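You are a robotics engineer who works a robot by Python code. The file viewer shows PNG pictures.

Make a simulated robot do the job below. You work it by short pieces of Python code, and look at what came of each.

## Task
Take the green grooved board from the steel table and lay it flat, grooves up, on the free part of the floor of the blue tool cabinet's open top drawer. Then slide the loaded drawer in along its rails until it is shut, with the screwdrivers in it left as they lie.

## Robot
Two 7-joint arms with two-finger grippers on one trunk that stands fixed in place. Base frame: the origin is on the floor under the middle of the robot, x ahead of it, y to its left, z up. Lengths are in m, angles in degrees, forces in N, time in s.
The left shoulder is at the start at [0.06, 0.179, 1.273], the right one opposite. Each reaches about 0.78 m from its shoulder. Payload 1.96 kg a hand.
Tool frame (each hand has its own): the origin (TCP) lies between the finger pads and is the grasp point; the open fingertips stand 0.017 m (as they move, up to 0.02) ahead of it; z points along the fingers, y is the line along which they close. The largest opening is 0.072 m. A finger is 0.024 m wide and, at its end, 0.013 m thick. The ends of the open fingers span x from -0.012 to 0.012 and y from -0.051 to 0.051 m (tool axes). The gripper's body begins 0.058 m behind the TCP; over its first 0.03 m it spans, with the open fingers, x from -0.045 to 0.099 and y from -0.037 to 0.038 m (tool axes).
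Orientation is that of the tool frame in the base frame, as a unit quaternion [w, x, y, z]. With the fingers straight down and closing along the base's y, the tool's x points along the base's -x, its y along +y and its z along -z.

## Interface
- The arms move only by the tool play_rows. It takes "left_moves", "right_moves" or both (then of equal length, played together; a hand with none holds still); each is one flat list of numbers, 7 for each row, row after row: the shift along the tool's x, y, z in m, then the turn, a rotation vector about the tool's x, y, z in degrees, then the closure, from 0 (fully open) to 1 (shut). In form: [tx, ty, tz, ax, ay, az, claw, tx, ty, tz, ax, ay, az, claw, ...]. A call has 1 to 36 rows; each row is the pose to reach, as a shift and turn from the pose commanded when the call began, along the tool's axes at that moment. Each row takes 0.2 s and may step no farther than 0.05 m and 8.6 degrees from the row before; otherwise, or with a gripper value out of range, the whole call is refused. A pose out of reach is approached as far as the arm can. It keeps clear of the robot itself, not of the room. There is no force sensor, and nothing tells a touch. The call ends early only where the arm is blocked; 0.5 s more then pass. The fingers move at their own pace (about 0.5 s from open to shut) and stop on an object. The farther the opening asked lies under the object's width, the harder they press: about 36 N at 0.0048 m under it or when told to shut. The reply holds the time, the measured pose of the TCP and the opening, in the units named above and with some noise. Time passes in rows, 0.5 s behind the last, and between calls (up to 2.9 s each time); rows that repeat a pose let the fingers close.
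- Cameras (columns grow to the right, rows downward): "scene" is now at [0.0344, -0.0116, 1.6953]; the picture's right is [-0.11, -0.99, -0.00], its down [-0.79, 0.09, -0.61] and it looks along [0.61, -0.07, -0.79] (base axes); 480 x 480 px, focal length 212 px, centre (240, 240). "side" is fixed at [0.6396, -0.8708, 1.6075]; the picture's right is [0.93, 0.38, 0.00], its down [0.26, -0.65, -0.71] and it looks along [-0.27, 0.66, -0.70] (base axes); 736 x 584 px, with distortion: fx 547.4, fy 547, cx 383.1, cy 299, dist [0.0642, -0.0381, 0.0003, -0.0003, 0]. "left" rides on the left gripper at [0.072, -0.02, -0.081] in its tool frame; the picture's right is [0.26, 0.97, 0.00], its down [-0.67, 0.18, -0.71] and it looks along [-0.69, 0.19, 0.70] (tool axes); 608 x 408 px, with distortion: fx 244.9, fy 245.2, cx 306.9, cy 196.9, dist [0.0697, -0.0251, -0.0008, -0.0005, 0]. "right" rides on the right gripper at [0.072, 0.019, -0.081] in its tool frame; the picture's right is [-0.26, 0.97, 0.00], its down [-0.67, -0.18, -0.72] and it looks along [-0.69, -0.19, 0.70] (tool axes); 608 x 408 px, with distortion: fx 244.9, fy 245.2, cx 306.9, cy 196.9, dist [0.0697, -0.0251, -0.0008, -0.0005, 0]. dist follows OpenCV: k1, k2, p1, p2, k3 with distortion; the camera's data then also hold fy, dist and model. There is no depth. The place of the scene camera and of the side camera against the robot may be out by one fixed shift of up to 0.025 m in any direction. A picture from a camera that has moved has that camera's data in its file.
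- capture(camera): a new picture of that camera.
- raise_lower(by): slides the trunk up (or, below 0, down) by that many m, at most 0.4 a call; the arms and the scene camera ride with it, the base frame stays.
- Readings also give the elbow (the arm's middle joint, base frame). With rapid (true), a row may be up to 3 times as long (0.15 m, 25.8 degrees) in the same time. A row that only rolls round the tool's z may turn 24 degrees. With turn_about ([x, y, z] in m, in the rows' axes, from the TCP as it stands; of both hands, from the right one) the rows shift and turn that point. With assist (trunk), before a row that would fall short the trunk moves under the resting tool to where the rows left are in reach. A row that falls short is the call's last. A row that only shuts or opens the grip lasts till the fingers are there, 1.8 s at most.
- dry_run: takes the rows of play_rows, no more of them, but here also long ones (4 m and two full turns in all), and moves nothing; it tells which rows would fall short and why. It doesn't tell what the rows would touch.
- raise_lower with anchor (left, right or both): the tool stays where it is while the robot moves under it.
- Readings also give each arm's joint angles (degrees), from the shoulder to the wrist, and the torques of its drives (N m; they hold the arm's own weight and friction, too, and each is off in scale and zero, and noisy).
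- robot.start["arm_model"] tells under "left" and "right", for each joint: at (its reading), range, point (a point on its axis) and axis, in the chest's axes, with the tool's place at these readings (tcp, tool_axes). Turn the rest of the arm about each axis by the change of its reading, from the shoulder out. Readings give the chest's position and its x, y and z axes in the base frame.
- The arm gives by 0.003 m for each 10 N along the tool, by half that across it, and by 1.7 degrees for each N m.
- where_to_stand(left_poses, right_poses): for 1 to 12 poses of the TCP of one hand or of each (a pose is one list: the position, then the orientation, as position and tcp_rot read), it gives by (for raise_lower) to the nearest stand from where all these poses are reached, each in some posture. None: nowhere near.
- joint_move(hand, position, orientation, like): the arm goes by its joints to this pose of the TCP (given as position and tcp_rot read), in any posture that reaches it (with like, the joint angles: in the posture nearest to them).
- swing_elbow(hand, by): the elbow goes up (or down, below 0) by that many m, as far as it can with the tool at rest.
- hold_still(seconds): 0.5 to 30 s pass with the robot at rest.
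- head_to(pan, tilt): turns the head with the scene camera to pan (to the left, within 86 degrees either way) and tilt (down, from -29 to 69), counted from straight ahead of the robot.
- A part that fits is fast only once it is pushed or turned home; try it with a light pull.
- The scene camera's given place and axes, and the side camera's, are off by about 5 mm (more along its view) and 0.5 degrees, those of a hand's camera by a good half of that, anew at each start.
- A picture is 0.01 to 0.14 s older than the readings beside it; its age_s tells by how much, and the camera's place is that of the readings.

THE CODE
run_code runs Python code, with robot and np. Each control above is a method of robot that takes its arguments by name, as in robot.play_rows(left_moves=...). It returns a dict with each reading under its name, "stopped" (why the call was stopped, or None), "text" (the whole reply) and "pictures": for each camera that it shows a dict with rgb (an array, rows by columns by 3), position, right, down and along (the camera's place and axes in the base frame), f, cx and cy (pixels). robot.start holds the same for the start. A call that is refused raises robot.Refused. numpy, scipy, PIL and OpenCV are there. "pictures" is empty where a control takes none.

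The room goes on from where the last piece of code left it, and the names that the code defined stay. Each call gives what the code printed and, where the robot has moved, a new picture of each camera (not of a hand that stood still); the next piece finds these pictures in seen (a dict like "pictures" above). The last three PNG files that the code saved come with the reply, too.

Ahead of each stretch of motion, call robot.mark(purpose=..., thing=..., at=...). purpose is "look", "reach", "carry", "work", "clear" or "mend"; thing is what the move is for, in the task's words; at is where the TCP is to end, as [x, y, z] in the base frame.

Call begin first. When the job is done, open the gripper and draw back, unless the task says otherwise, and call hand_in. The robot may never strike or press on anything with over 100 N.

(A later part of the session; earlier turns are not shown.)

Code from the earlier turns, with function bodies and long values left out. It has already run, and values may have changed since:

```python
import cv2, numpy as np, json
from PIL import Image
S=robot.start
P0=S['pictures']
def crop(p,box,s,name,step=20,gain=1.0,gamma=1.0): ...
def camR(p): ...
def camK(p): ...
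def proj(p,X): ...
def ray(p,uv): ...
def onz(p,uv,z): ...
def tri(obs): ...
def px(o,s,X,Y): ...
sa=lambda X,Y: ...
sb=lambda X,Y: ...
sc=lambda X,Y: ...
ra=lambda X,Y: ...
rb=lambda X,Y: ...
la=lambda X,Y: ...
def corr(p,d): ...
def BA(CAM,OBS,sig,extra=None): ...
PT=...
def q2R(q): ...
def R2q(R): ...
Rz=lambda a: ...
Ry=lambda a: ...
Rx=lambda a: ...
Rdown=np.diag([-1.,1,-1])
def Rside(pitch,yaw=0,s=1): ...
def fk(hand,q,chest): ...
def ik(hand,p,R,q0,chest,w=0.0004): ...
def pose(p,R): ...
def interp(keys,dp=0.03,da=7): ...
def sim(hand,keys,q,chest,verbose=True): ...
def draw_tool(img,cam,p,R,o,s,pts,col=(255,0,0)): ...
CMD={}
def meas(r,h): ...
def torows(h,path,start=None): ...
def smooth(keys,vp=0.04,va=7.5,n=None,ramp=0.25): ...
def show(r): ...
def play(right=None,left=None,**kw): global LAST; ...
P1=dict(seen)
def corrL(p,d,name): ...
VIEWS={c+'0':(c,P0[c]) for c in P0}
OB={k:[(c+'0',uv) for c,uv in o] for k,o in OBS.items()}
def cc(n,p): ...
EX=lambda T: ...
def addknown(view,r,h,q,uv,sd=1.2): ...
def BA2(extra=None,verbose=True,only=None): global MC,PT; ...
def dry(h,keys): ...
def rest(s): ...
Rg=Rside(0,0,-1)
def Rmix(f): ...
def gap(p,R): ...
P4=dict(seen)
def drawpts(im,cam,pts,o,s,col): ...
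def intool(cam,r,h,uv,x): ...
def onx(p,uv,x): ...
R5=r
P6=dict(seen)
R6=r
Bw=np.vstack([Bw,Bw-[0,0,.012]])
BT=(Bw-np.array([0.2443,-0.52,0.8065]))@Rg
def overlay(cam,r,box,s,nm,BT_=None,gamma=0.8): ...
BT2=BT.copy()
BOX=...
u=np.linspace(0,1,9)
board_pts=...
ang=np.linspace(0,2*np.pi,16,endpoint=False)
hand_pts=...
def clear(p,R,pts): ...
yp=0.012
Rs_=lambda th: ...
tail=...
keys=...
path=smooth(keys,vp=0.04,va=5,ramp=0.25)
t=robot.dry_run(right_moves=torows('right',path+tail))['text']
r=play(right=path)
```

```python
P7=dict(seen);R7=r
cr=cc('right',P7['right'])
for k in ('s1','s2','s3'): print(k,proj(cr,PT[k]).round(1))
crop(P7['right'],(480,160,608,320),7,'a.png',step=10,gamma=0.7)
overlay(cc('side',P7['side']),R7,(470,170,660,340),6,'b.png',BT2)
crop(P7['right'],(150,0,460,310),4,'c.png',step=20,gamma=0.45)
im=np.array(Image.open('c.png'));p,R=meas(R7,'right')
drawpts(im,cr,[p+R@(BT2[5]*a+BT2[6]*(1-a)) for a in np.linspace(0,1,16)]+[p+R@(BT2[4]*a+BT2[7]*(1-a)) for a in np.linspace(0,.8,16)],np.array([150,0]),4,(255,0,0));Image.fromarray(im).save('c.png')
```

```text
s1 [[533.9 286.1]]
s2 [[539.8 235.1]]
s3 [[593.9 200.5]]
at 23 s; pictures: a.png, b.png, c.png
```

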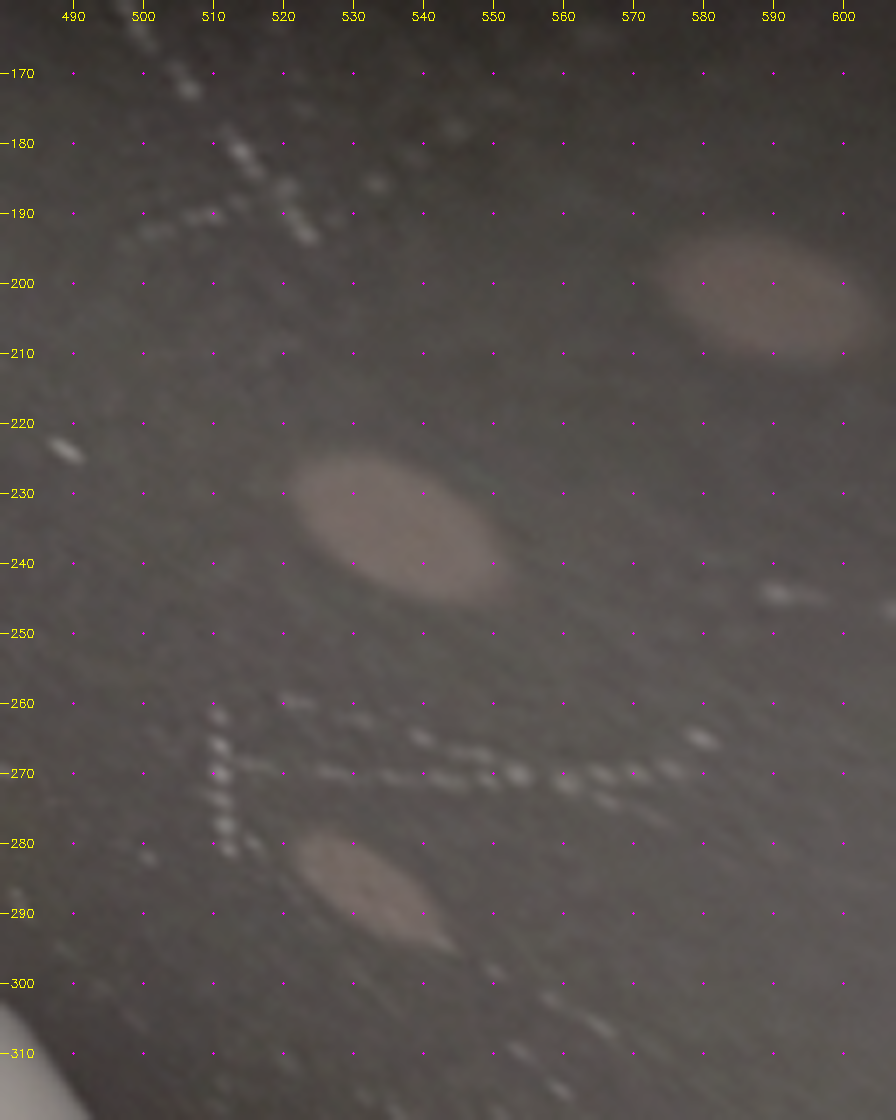

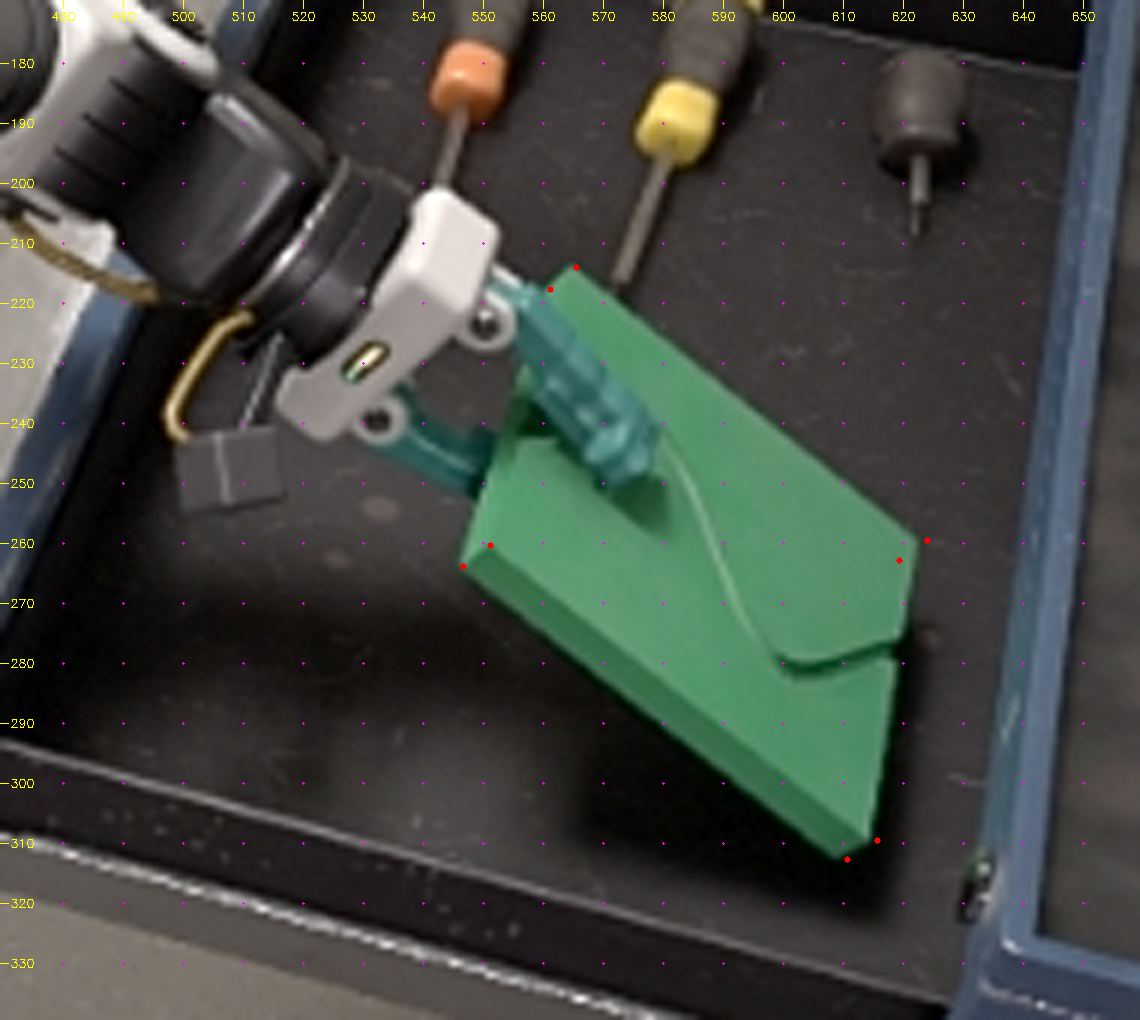

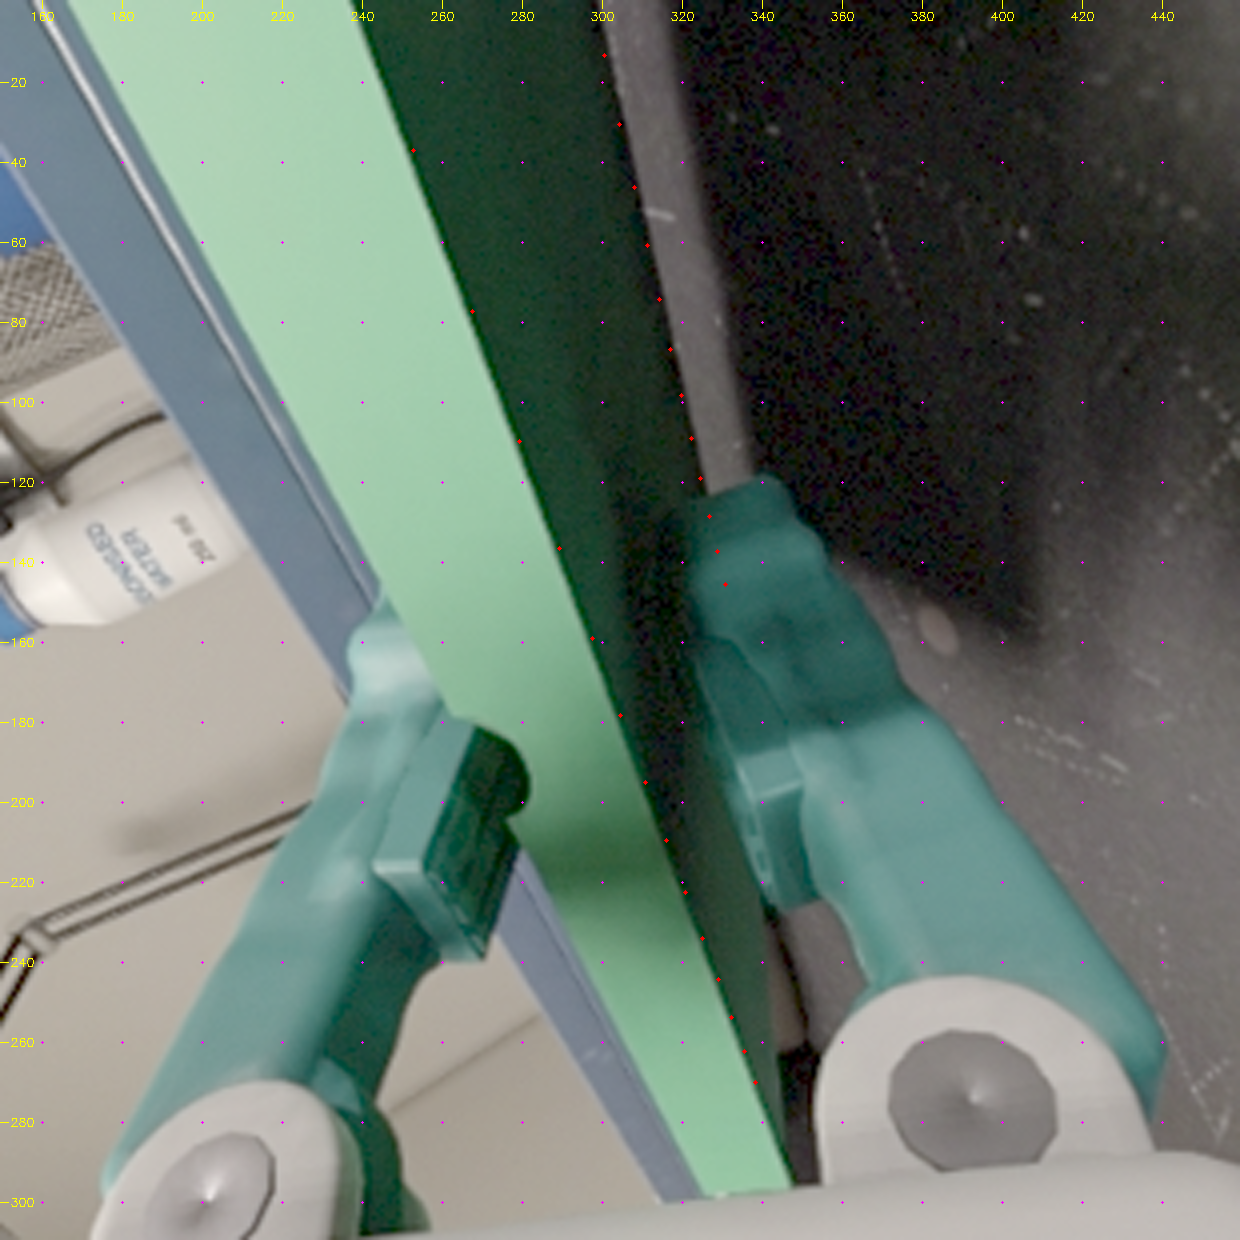

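```python
VIEWS.update({c+'7':(c,P7[c]) for c in P7});VIEWS.update({c+'4':(c,P4[c]) for c in P4})
OB['s1'].append(('right7',(532,286.2)));OB['s2'].append(('right7',(536.7,235)));OB['s3'].append(('right7',(589,202.2)))
OB['A3']=[('side3',(263.4,404.2)),('right4',(323,217)),('scene4',(356,311.3))]
EX2=lambda T:EX(T)+[(T['s2'][2]-T['s3'][2])/.0005,(T['A3'][2]-T['C'][2])/.0005,(T['C3'][2]-T['C'][2])/.0005]
BA2(EX2,only=['s1','s2','s3','A3','hR','hL','pRf','pRb','cabR','lock','tipO','tipY'])
cr=cc('right',P7['right'])
print('hinge',intool(cr,R7,'right',(393,276),.011),intool(cr,R7,'right',(203,299),.011))
print('pad rear closed',intool(cr,R7,'right',(336,198),.007),intool(cr,R7,'right',(255,217),.007),intool(cr,R7,'right',(341,226),-.007),intool(cr,R7,'right',(270,239),-.007))
c0=cc('right',P0['right'])
print('pad rear open',intool(c0,S,'right',(381,187),.007),intool(c0,S,'right',(217,220),.007),intool(c0,S,'right',(382,216),-.007),intool(c0,S,'right',(237,241),-.007))
print('tip open',[intool(c0,S,'right',uv,.012) for uv in [(391,109),(433,105),(178.5,165),(208,155)]])
cs=cc('side',P7['side']);p,R=meas(R7,'right')
def ony(p,uv,y):
    d=ray(p,uv);return (p['position']+d*(y-p['position'][1])/d[1])
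print('board corners in tool',[(R.T@(ony(cs,uv,y)-p)).round(4) for uv,y in [((614.3,309),-.059),((609.3,312.7),-.059),((622.5,259.7),.091),((546,263.7),-.059),((565.3,213.5),.091)]])
```

```text
scene [-0.0139  0.0038 -0.0017] [ 0.09  0.11 -0.24]
side [-0.0171  0.0062 -0.0011] [-0.22 -0.16 -0.17]
left [-0.0005  0.0045 -0.001 ] [-0.1   0.06 -0.35]
right [0.0015 0.0014 0.0055] [-0.26  0.53  0.38]
tip [0.0119 0.0474 0.0138] [array([-2.4, -0.4]), array([-0.1, -0.5]), array([-0.6,  0.7]), array([0.6, 0.5])]
known side2 [ 0.9 -1.4]
known side0 [ 0.9 -0.4]
known side0 [-0.3  1. ]
pRf [ 0.4671 -0.1581  0.9318] sd [1.2 1.7 2.1] [[-0.2, 0.5], [0.2, 0.1]]
pRb [ 0.4808 -0.1572  0.9316] sd [1.1 1.5 1.9] [[-0.2, 0.5], [0.2, 0.1], [0.0, -0.0]]
hR [ 0.433  -0.133   0.9291] sd [1.  1.6 2. ] [[-0.0, 0.1], [0.0, 0.0], [-0.1, 0.0]]
hL [0.4335 0.4439 0.929 ] sd [1.5 3.3 2.2] [[0.3, -0.3], [-0.0, -0.1]]
s1 [0.5644 0.1231 0.8535] sd [0.8 1.3 1.4] [[-0.2, 0.1], [0.0, -0.1], [-0.2, 0.0]]
s2 [0.5754 0.0817 0.8535] sd [0.8 1.3 1.4] [[-0.1, -0.0], [-0.1, 0.1], [-0.0, 0.2]]
s3 [0.5675 0.0489 0.8536] sd [0.8 1.1 1.4] [[0.2, -0.3], [0.2, 0.0], [0.2, -0.3]]
tipO [0.561  0.2276 0.8567] sd [1.4 1.6 2.3] [[0.0, -0.0], [0.0, -0.0], [0.0, -0.0]]
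tipY [0.6324 0.222  0.8571] sd [1.5 1.7 2.2] [[-0.0, 0.0], [0.0, 0.0]]
cabR [ 0.7708 -0.1753  0.9685] sd [1.9 1.6 1.8] [[2.4, -0.9], [-0.1, -0.4], [0.1, -0.1], [-0.1, -0.8]]
lock [ 0.763  -0.1324  0.9448] sd [1.3 1.6 1.7] [[-0.3, -0.3], [-0.7, -0.1], [0.1, 0.8], [0.1, 0.6]]
A3 [ 0.2272 -0.4419  0.8135] sd [1.1 1.1 0.9] [[0.2, 0.3], [-0.1, 0.2], [0.1, 0.3]]
hinge [ 0.011   0.0248 -0.0522] [ 0.011  -0.0234 -0.0518]
pad rear closed [ 0.007   0.014  -0.0213] [ 0.007  -0.0151 -0.0231] [-0.007   0.0132 -0.0226] [-0.007  -0.0149 -0.0231]
pad rear open [ 0.007   0.0292 -0.0212] [ 0.007  -0.0283 -0.0219] [-0.007   0.0287 -0.0218] [-0.007  -0.0276 -0.0219]
tip open [array([0.012 , 0.0408, 0.0147]), array([0.012 , 0.0545, 0.01  ]), array([ 0.012 , -0.0532,  0.0112]), array([ 0.012 , -0.0394,  0.0139])]
board corners in tool [array([ 0.0717, -0.0045,  0.1297]), array([0.0718, 0.0084, 0.1308]), array([-0.0783, -0.0033,  0.1306]), array([ 0.072 ,  0.0051, -0.0199]), array([-0.078 , -0.0082, -0.0198])]
at 23 s; pictures: none, as the robot has not moved
```

```python
ZF=0.8535;XF=0.752
BOX['floor']=([.48,-.14,.8],[.9,.46,ZF])
def tcp_for(th,q,xz):   # q=(y,z) in tool, at world (x,z)
    R=Rs_(th);return np.array([xz[0],yp,xz[1]])-R@np.array([0,q[0],q[1]])
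FING=[(0.029,-0.0218),(0.0385,0.008),(0.041,0.017),(0.052,0.0135)]
def state(p,R):
    W=np.array([(np.array(p)+R@np.array([0,y,z]))[[0,2]] for y,z in FING])
    L=np.vstack([np.linspace(W[i],W[i+1],60) for i in range(2)]);s=np.concatenate([[0],np.cumsum(np.linalg.norm(np.diff(L,axis=0),axis=1))])
    d=L-[XF,ZF];rr=np.linalg.norm(d,axis=1);ph=np.degrees(np.arctan2(d[:,1],-d[:,0]));ok=rr<=0.1505
    low=W[:,1].min()-ZF
    if not ok.any(): return 'free, gap %.1f mm, tip above floor %.1f'%((W[2,0]-(XF-.1505))*-1000,low*1000)
    i=np.argmax(np.where(ok,ph,-99));return 'board %.1f deg, edge %.1f mm up, %.1f mm from tip, tip above floor %.1f'%(ph[i],150*np.sin(np.radians(ph[i])),(s[-1]-s[i])*1000,low*1000)
pT=tcp_for(29,(0.008,0.1315),(XF,ZF+0.0003));print('touch',pT,clear(pT,Rs_(29),hand_pts),state(pT,Rs_(29)))
def low(th,x,h): 
    p=tcp_for(th,FING[2],(x,0));R=Rs_(th);p[2]+=ZF+h-min((p+R@np.array([0,y,z]))[2] for y,z in FING);return p
kk=[(pT,Rs_(29),0),(low(38,0.627,0.010),Rs_(38),0),(low(46,0.614,0.003),Rs_(46),0),(low(50,0.603,0.0022),Rs_(50),0),(low(50,0.590,0.0022),Rs_(50),0)]
down=smooth(kk,vp=0.006,va=2.5,ramp=0.2)
for p,R,c in down: print(p.round(4),round(np.degrees(np.arcsin(-R[2,2])),1),state(p,R),clear(p,R,hand_pts))
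touch=smooth([(*CMD['right'],1),(pT-[0,0.001,0.0008],Rs_(29),1)],n=6,ramp=0.45)
print(robot.dry_run(right_moves=torows('right',touch+down))['text'])
```

```text
touch [0.64086599 0.012      0.92454942] ('panel', 0.021) board 20.4 deg, edge 52.4 mm up, 35.3 mm from tip, tip above floor 19.0
[0.6409 0.012  0.924 ] 29.4 board 20.3 deg, edge 52.0 mm up, 35.3 mm from tip, tip above floor 18.6 ('panel', 0.022)
[0.6408 0.012  0.9223] 30.7 board 19.9 deg, edge 51.0 mm up, 35.3 mm from tip, tip above floor 17.2 ('panel', 0.024)
[0.6404 0.012  0.9195] 32.9 board 19.0 deg, edge 48.9 mm up, 34.8 mm from tip, tip above floor 15.0 ('panel', 0.027)
[0.6398 0.012  0.9163] 35.3 board 18.1 deg, edge 46.6 mm up, 34.3 mm from tip, tip above floor 12.6 ('panel', 0.03)
[0.639  0.012  0.9132] 37.7 board 17.0 deg, edge 43.9 mm up, 33.2 mm from tip, tip above floor 10.3 ('panel', 0.034)
[0.6377 0.012  0.9099] 40.1 board 15.7 deg, edge 40.5 mm up, 31.6 mm from tip, tip above floor 7.9 ('panel', 0.037)
[0.6357 0.012  0.9065] 42.5 board 13.8 deg, edge 35.7 mm up, 28.4 mm from tip, tip above floor 5.5 ('wall', 0.038)
[0.6331 0.012  0.9034] 44.9 board 11.6 deg, edge 30.1 mm up, 24.2 mm from tip, tip above floor 3.6 ('wall', 0.038)
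[0.6299 0.012  0.9013] 47.3 board 9.0 deg, edge 23.4 mm up, 17.8 mm from tip, tip above floor 2.6 ('wall', 0.038)
[0.6254 0.012  0.8997] 49.7 board 5.1 deg, edge 13.3 mm up, 7.3 mm from tip, tip above floor 2.2 ('wall', 0.039)
[0.6197 0.012  0.8995] 50.0 free, gap 2.3 mm, tip above floor 2.2 ('wall', 0.039)
[0.6146 0.012  0.8995] 50.0 free, gap 7.4 mm, tip above floor 2.2 ('panel', 0.038)
[0.6115 0.012  0.8995] 50.0 free, gap 10.5 mm, tip above floor 2.2 ('panel', 0.037)
[0.6105 0.012  0.8995] 50.0 free, gap 11.5 mm, tip above floor 2.2 ('panel', 0.036)
every row is in reach
at 23 s; pictures: scene, side
```

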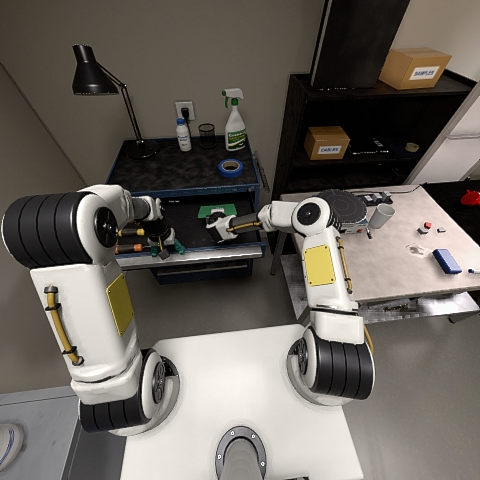

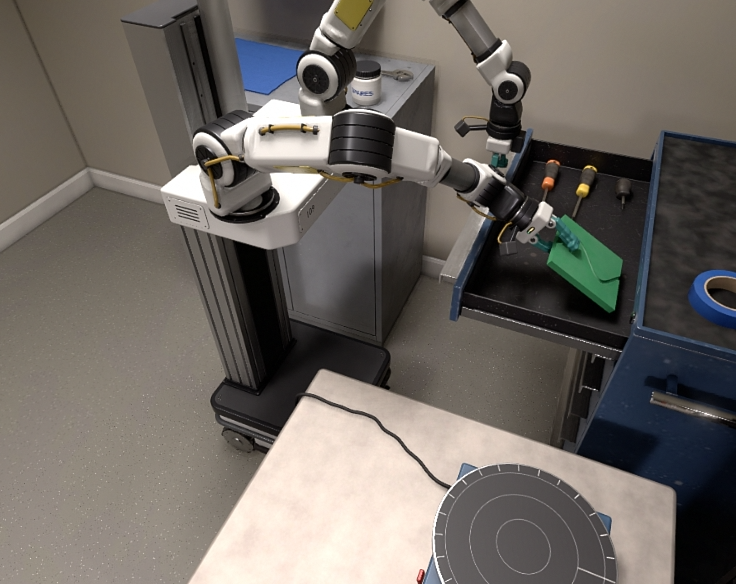

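```python
robot.mark(purpose='carry',thing='green grooved board',at=[0.641,yp,0.9245])
pe=touch[-1][0]
path=touch+[(pe+np.array([-0.0004*(i+1),0,0]),Rs_(29),c) for i,c in enumerate((0.8,0.62,0.42,0.2,0.0))]
r=play(right=path);show(r)
```

```text
right err mm [-0.9  0.8  0.3] deg [-0.1   0.   -0.15]
stopped None
time_s 25.9
left_position [0.4525, 0.189, 0.9683]
left_tcp_rot [-0.002, 0.0, 1.0, 0.0]
left_grip_width 0.0721
right_position [0.638, 0.0118, 0.924]
right_tcp_rot [0.358, -0.609, 0.61, -0.36]
right_grip_width 0.0717
right_joint angles [11.5, 71.7, 50.8, 88.7, 35.0, -52.6, -154.7]
right_joint torques [0.15, -15.96, 6.51, -3.06, -0.74, -0.49, -0.11]
left_joint angles [1.2, 25.1, -0.4, 110.4, 0.2, 44.5, -1.8]
left_joint torques [-0.17, -11.5, -0.8, -4.23, 0.03, -0.09, -0.07]
chest position [0.0015, 0.0009, 1.1267]
at 26 s; pictures: scene, right, side
```

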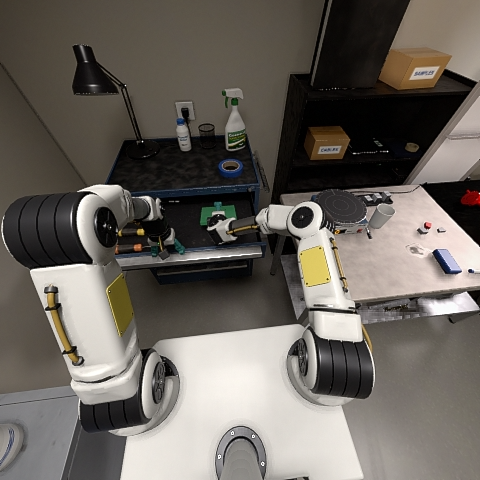

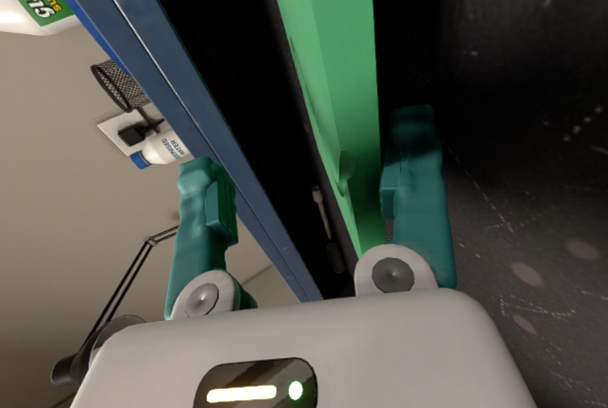

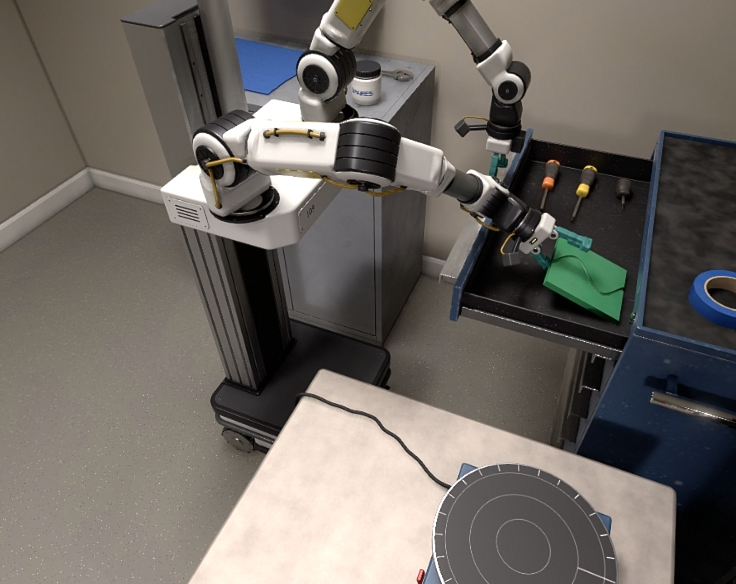

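```python
P8=dict(seen);R8=r
crop(P8['side'],(480,200,650,340),7,'a.png',step=10,gamma=0.7)
crop(P8['right'],(260,0,470,290),4,'b.png',step=20,gamma=0.55)
```

```text
at 26 s; pictures: a.png, b.png
```

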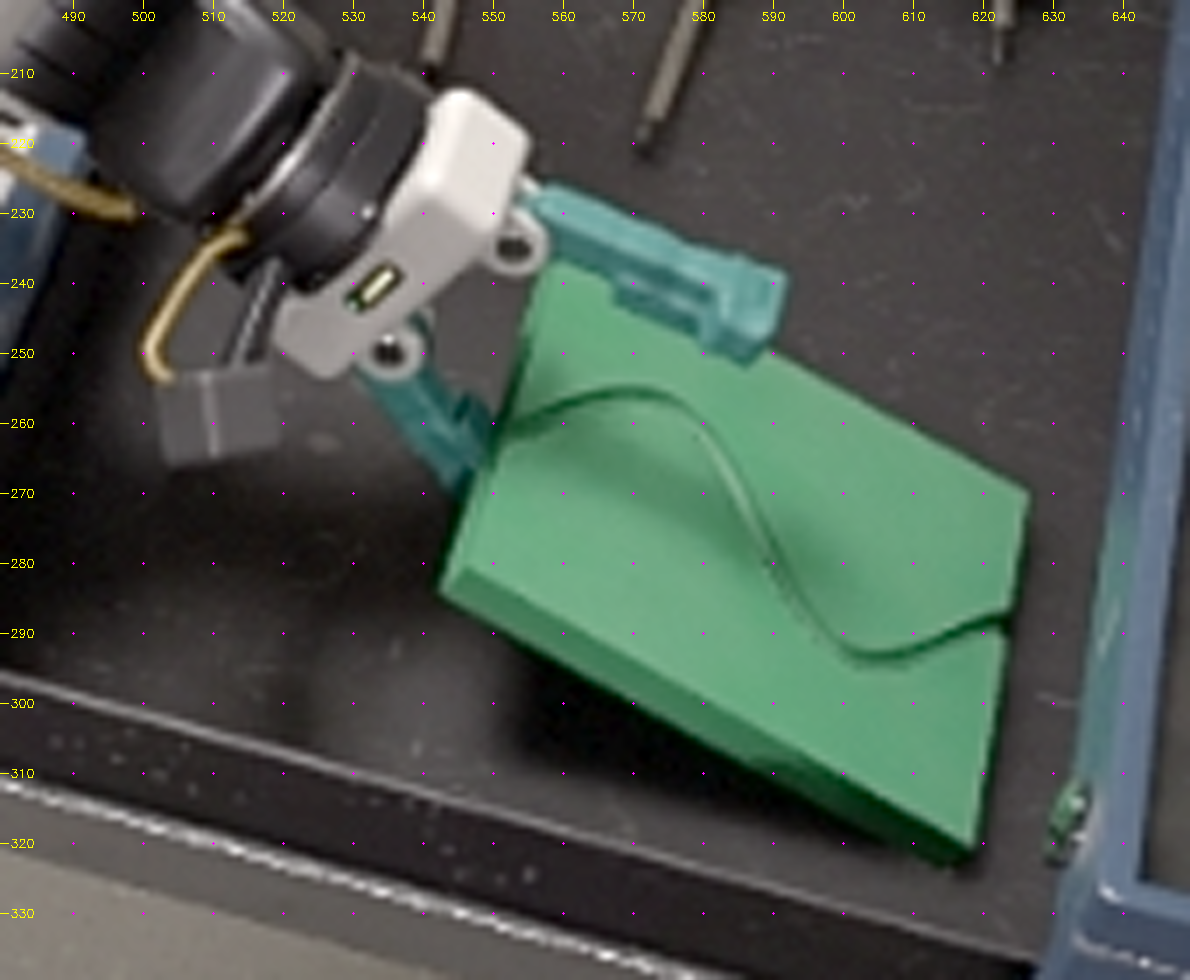

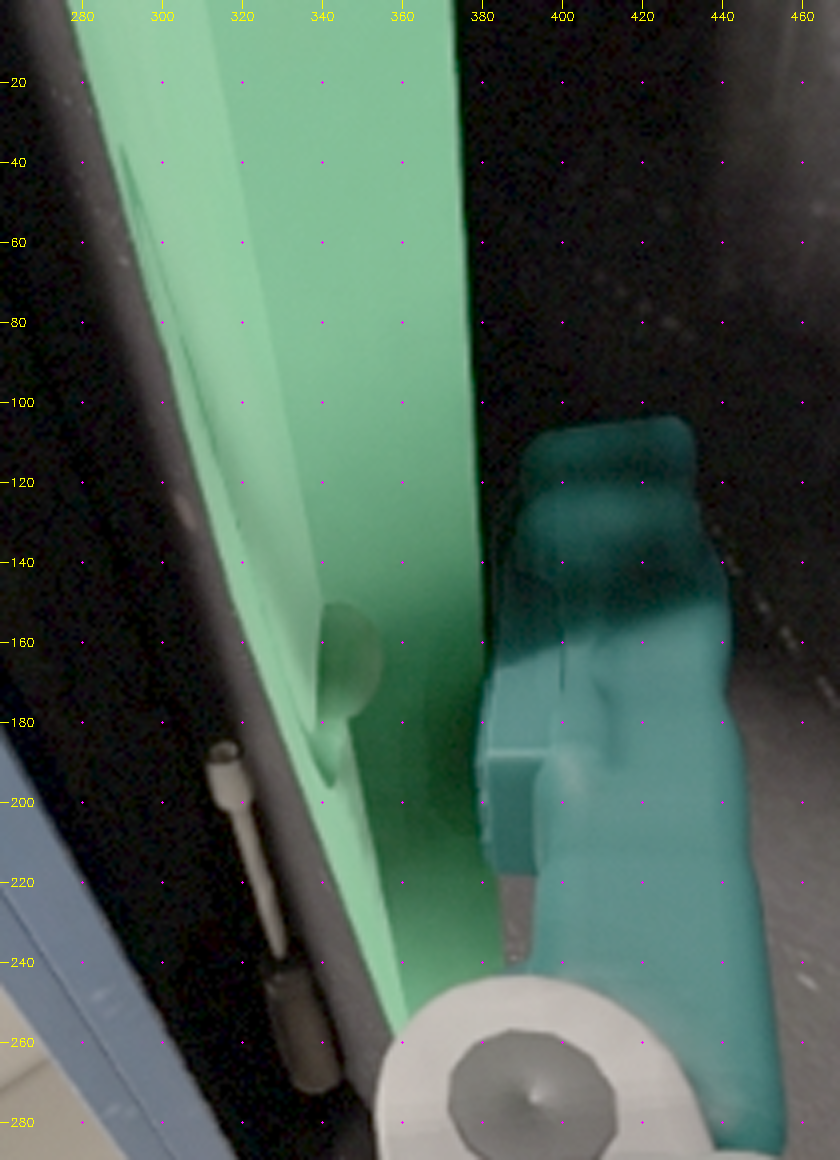

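```python
cs=cc('side',P8['side'])
fb=onz(cs,(616,323.7),ZF);print('far bottom',fb,'far top R/L',onz(cs,(618.8,320.7),ZF+.0113),onz(cs,(626.6,270),ZF+.0113))
nb=ony(cs,(542.3,284.3),fb[1]);print('near bottom',nb,np.linalg.norm(nb-fb))
XF=float(fb[0]);p,R=meas(R8,'right');print(state(p,R))
bias=np.array([-0.0005,0.0008,0.0004])
x0=XF-0.1505
kk=[(CMD['right'][0]+bias,Rs_(29),0),(low(33.5,x0+0.017,0.008),Rs_(33.5),0),(low(39,x0+0.007,0.003),Rs_(39),0),(low(46,x0-0.001,0.0022),Rs_(46),0),(low(47,x0-0.014,0.0026),Rs_(47),0)]
down=smooth(kk,vp=0.005,va=2.5,ramp=0.2)
for p,R,c in down: print(p.round(4),round(np.degrees(np.arcsin(-R[2,2])),1),state(p,R),clear(p,R,hand_pts))
down=[(p-bias,R,c) for p,R,c in down]
print(robot.dry_run(right_moves=torows('right',down))['text'])
```

```text
far bottom [ 0.7569252  -0.05989361  0.8535    ] far top R/L [ 0.758795   -0.06228688  0.8648    ] [0.75893856 0.08815286 0.8648    ]
near bottom [ 0.61264074 -0.05989361  0.90198423] 0.15221276576396406
board 17.9 deg, edge 46.0 mm up, 27.4 mm from tip, tip above floor 18.5
[0.638  0.0118 0.9233] 29.2 board 17.6 deg, edge 45.4 mm up, 27.4 mm from tip, tip above floor 17.8 ('panel', 0.02)
[0.6368 0.0119 0.9207] 29.9 board 16.5 deg, edge 42.7 mm up, 26.8 mm from tip, tip above floor 15.4 ('panel', 0.02)
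[0.6346 0.012  0.9167] 31.4 board 14.5 deg, edge 37.7 mm up, 24.7 mm from tip, tip above floor 11.8 ('panel', 0.019)
[0.632  0.012  0.9125] 33.4 board 12.3 deg, edge 31.9 mm up, 21.5 mm from tip, tip above floor 8.2 ('panel', 0.021)
[0.6291 0.012  0.9088] 35.8 board 9.7 deg, edge 25.3 mm up, 16.8 mm from tip, tip above floor 5.3 ('panel', 0.023)
[0.6266 0.012  0.9061] 38.2 board 7.3 deg, edge 19.1 mm up, 11.5 mm from tip, tip above floor 3.4 ('panel', 0.027)
[0.6253 0.012  0.9042] 40.7 board 5.7 deg, edge 14.8 mm up, 7.6 mm from tip, tip above floor 2.5 ('panel', 0.03)
[0.6246 0.012  0.9028] 43.1 board 4.3 deg, edge 11.3 mm up, 4.1 mm from tip, tip above floor 2.1 ('panel', 0.033)
[0.6237 0.012  0.9017] 45.6 free, gap 0.1 mm, tip above floor 2.1 ('panel', 0.036)
[0.6191 0.012  0.9015] 46.7 free, gap 5.5 mm, tip above floor 2.5 ('panel', 0.035)
[0.6146 0.012  0.9014] 46.9 free, gap 10.2 mm, tip above floor 2.6 ('panel', 0.033)
[0.6117 0.012  0.9014] 47.0 free, gap 13.1 mm, tip above floor 2.6 ('panel', 0.032)
[0.6108 0.012  0.9014] 47.0 free, gap 14.0 mm, tip above floor 2.6 ('panel', 0.031)
every row is in reach
at 26 s; pictures: scene, side
```

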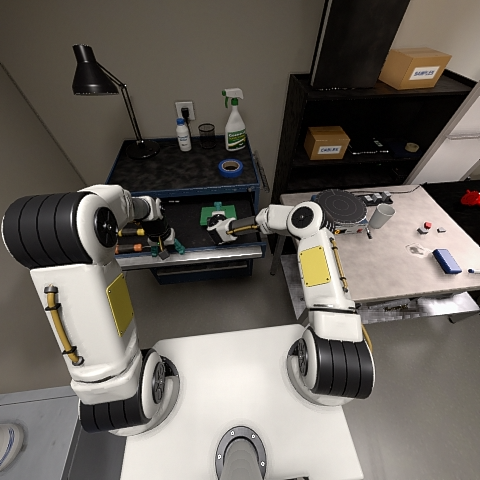

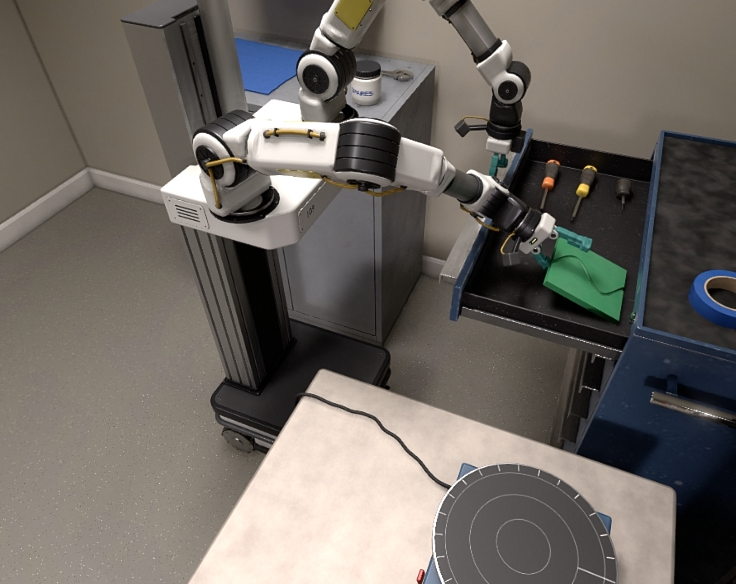

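```python
robot.mark(purpose='carry',thing='green grooved board',at=[float(v) for v in down[-1][0]])
r=play(right=down);show(r)
```

```text
right err mm [ 0.4 -0.2  1.8] deg [ 0.08 -0.41  0.03]
stopped None
time_s 28.6
left_position [0.4523, 0.189, 0.9684]
left_tcp_rot [-0.002, 0.0, 1.0, 0.0]
left_grip_width 0.0721
right_position [0.6117, 0.011, 0.9028]
right_tcp_rot [-0.262, 0.657, -0.657, 0.261]
right_grip_width 0.0717
right_joint angles [6.9, 64.0, 43.5, 87.8, 65.7, -40.6, -169.0]
right_joint torques [-0.02, -15.35, 4.61, -4.15, -0.53, -0.24, 0.01]
left_joint angles [1.2, 25.2, -0.4, 110.4, 0.2, 44.4, -1.8]
left_joint torques [-0.09, -11.01, -1.0, -4.59, 0.03, -0.05, -0.06]
chest position [0.0029, 0.0005, 1.1286]
at 29 s; pictures: scene, right, side
```

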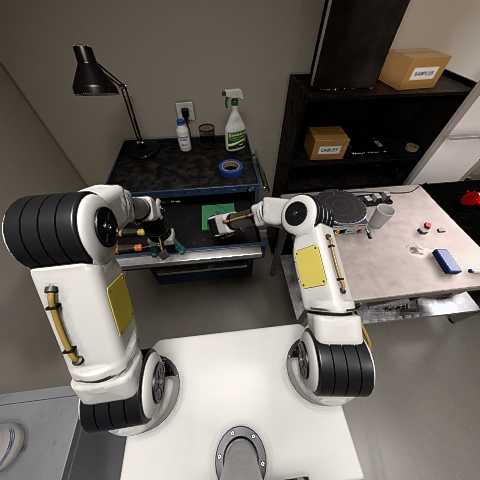

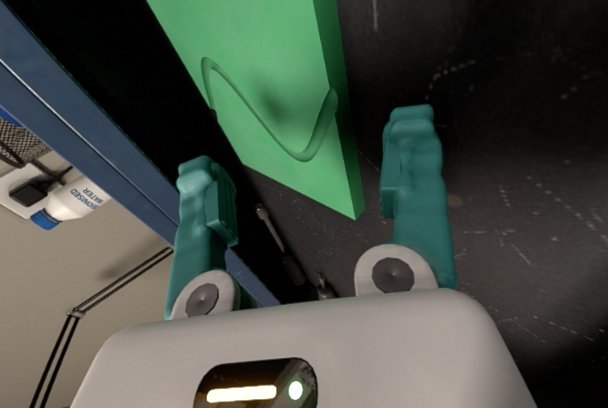

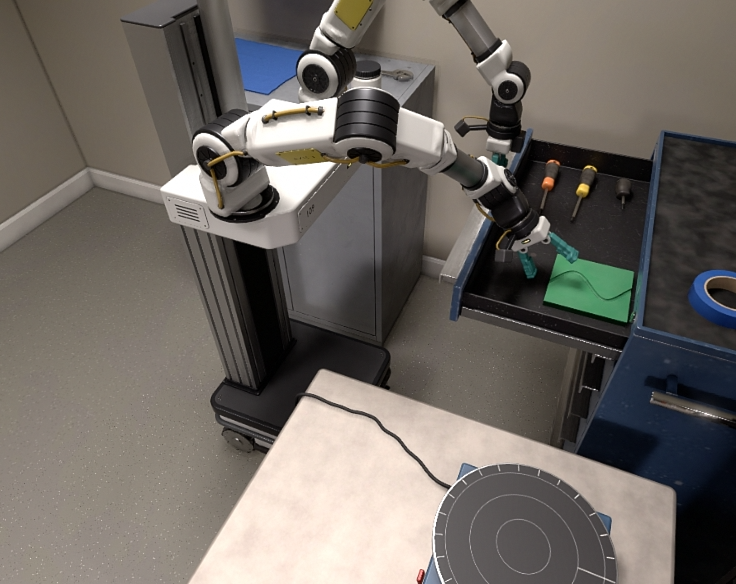

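```python
P9=dict(seen);R9=r
crop(P9['side'],(430,120,680,340),5,'a.png',step=10,gamma=0.7)
crop(P0['side'],(550,330,640,460),9,'b.png',step=10,gamma=0.5)
c0=cc('right',P0['right']);c1=cc('right',P1['right'])
for a,b in [((330,693),(222,485)),((268,600),(131,356)),((313,670),(202,449)),((257,585),(115,328))]:
    print(tri([(c0,px((380,0),4,*a)),(c1,px((440,100),4,*b))]))
cs=cc('side',P9['side'])
print([onz(cs,uv,ZF+.012).round(4) for uv in [(544,301),(627,320),(633,271),(555,254)]])
```

```text
(array([ 0.73651078, -0.1315055 ,  0.73984226]), [array([-0.4,  0.2]), array([ 0.5, -0.2])])
(array([ 0.72971834, -0.13458904,  0.65004874]), [array([-0.6,  0.3]), array([ 0.7, -0.3])])
(array([ 0.73693367, -0.13037885,  0.71621873]), [array([ 0.1, -0.1]), array([-0.2,  0.1])])
(array([ 0.74545996, -0.12522187,  0.61298133]), [array([-0.2,  0.1]), array([ 0.3, -0.1])])
[array([ 0.624 , -0.0635,  0.8655]), array([ 0.7721, -0.0556,  0.8655]), array([0.7707, 0.0889, 0.8655]), array([0.6187, 0.0839, 0.8655])]
at 29 s; pictures: a.png, b.png
```

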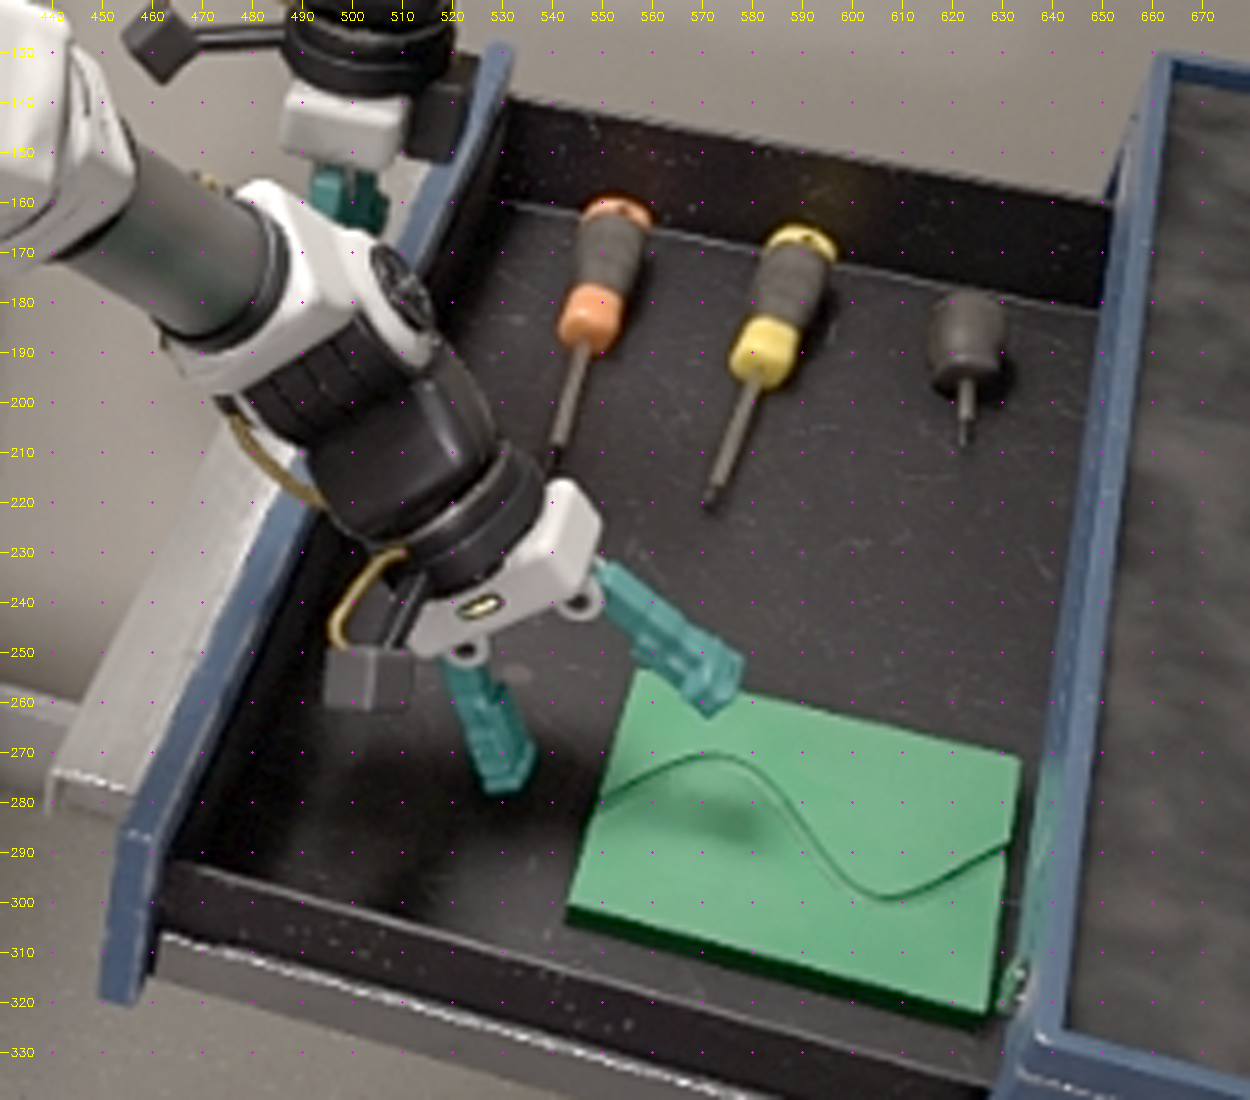

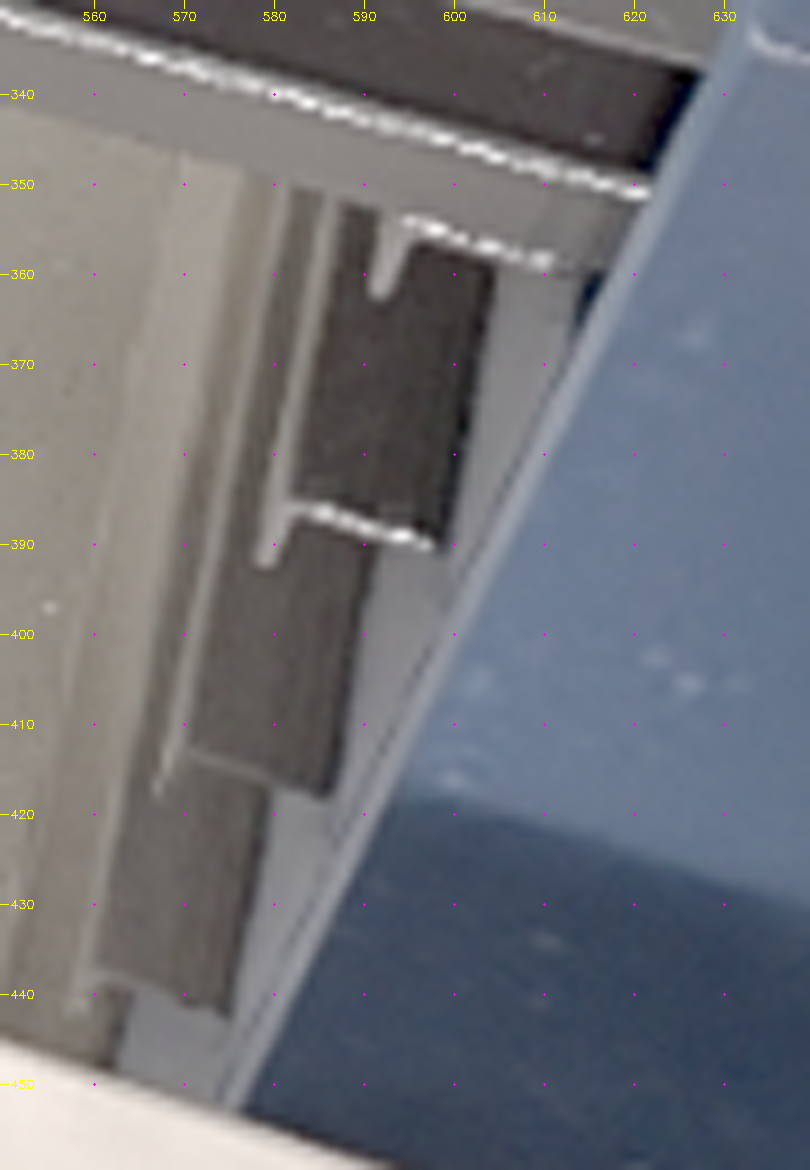

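```python
cs=cc('side',P0['side'])
print('shut lips',[ony(cs,uv,-0.133).round(4) for uv in [(592.3,353.3),(580,385.6),(568.7,412)]],'open lip',ony(cs,(438.7,273.5),-0.133).round(4),ony(cs,(438.3,283),-0.133).round(4))
fing_pts=np.array([(sx*.012,sy*.053,z) for sx in(1,-1) for sy in(1,-1) for z in(.017,-.01)])
out=smooth([(*CMD['right'],0),([0.598,0.006,0.945],Rs_(47),0),([0.555,-0.06,1.01],Rs_(47),0),([0.48,-0.19,1.04],Rs_(47),0)],vp=0.04,ramp=0.3)
print([(clear(p,R,hand_pts),clear(p,R,fing_pts)) for p,R,c in out])
t=robot.dry_run(right_moves=torows('right',out))['text'];print(t);assert t.startswith('every')
RL=lambda th:Ry(th-90)@Rdown
CE=np.array([-0.0113,0,0.0188])
def ltcp(x,th,z=0.9155,y=0.17): return np.array([x,y,z])-RL(th)@CE
CMD['left']=(np.array([0.4524,0.1887,0.9687]),Rdown)
app=smooth([(*CMD['left'],0),(ltcp(0.425,85,0.948,0.18),RL(85),0.5),(ltcp(0.412,81,0.93,0.173),RL(81),0.9),(ltcp(0.420,80),RL(80),1)],n=8,ramp=0.3)
for p,R,c in app: print((p+R@CE).round(4),round(c,2))
print(robot.dry_run(left_moves=torows('left',app+[(ltcp(0.58,68),RL(68),1),(ltcp(0.742,52),RL(52),1)]))['text'])
```

```text
shut lips [array([ 0.7286, -0.133 ,  0.8365]), array([ 0.7306, -0.133 ,  0.7403]), array([ 0.7302, -0.133 ,  0.6503])] open lip [ 0.4321 -0.133   0.9283] [ 0.4331 -0.133   0.9047]
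[(('panel', 0.036), ('floor', 0.005)), (('panel', 0.047), ('floor', 0.022)), (('panel', 0.058), ('floor', 0.05)), (('panel', 0.071), ('panel', 0.057)), (('panel', 0.088), ('panel', 0.056)), (('panel', 0.101), ('panel', 0.052)), (('panel', 0.112), ('panel', 0.051)), (('panel', 0.12), ('panel', 0.056)), (('panel', 0.124), ('panel', 0.06)), (('panel', 0.126), ('panel', 0.062)), (('panel', 0.126), ('panel', 0.064))]
every row is in reach
[0.4606 0.1883 0.9499] 0.03
[0.4516 0.1868 0.9499] 0.13
[0.4378 0.1839 0.9494] 0.3
[0.4242 0.1797 0.9478] 0.52
[0.4147 0.1755 0.9385] 0.75
[0.413  0.1719 0.9256] 0.93
[0.4179 0.1704 0.9178] 0.99
[0.42   0.17   0.9155] 1.0
every row is in reach
at 29 s; pictures: scene, side
```

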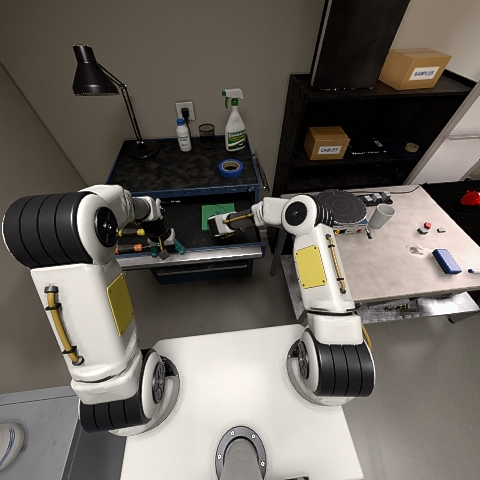

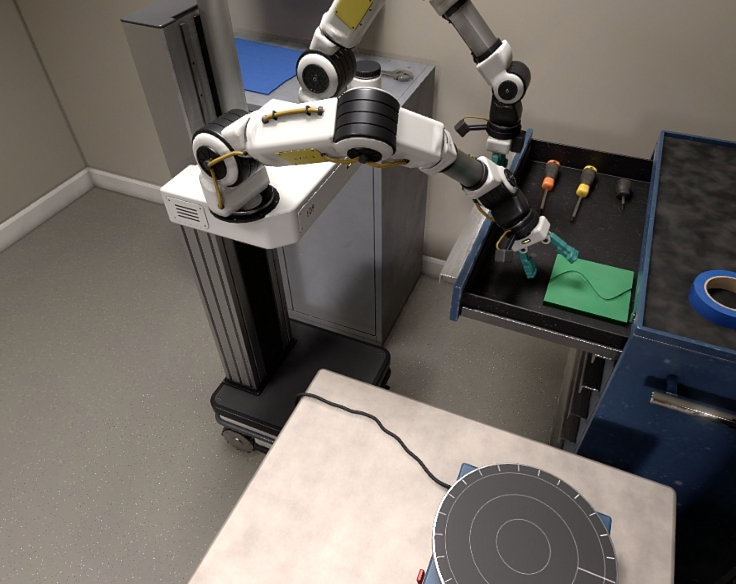

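```python
robot.mark(purpose='clear',thing='green grooved board',at=[0.48,-0.19,1.04])
r=play(right=out)
assert r['stopped'] is None
robot.mark(purpose='reach',thing='top drawer',at=[float(v) for v in app[-1][0]])
r=play(left=app);show(r)
```

```text
right err mm [-1.4  0.1  1.5] deg [0.08 0.1  0.03]
left err mm [-0.4  0.6 -0.4] deg [0.11 0.02 0.01]
stopped None
time_s 34.1
left_position [0.4052, 0.1706, 0.9317]
left_tcp_rot [0.087, 0.0, 0.996, 0.001]
left_grip_width 0.0
right_position [0.4786, -0.1898, 1.0414]
right_tcp_rot [-0.259, 0.658, -0.658, 0.258]
right_grip_width 0.0717
right_joint angles [50.1, 7.7, 49.0, 134.0, 56.1, -3.8, -151.0]
right_joint torques [0.1, -5.92, 0.9, -5.5, -0.09, -0.4, 0.01]
left_joint angles [-1.6, 19.5, -0.3, 130.1, -0.5, 20.4, 1.9]
left_joint torques [-0.35, -9.8, -0.97, -3.22, 0.05, -0.23, -0.06]
chest position [0.0012, 0.0003, 1.1273]
at 34 s; pictures: scene, right, left, side
```

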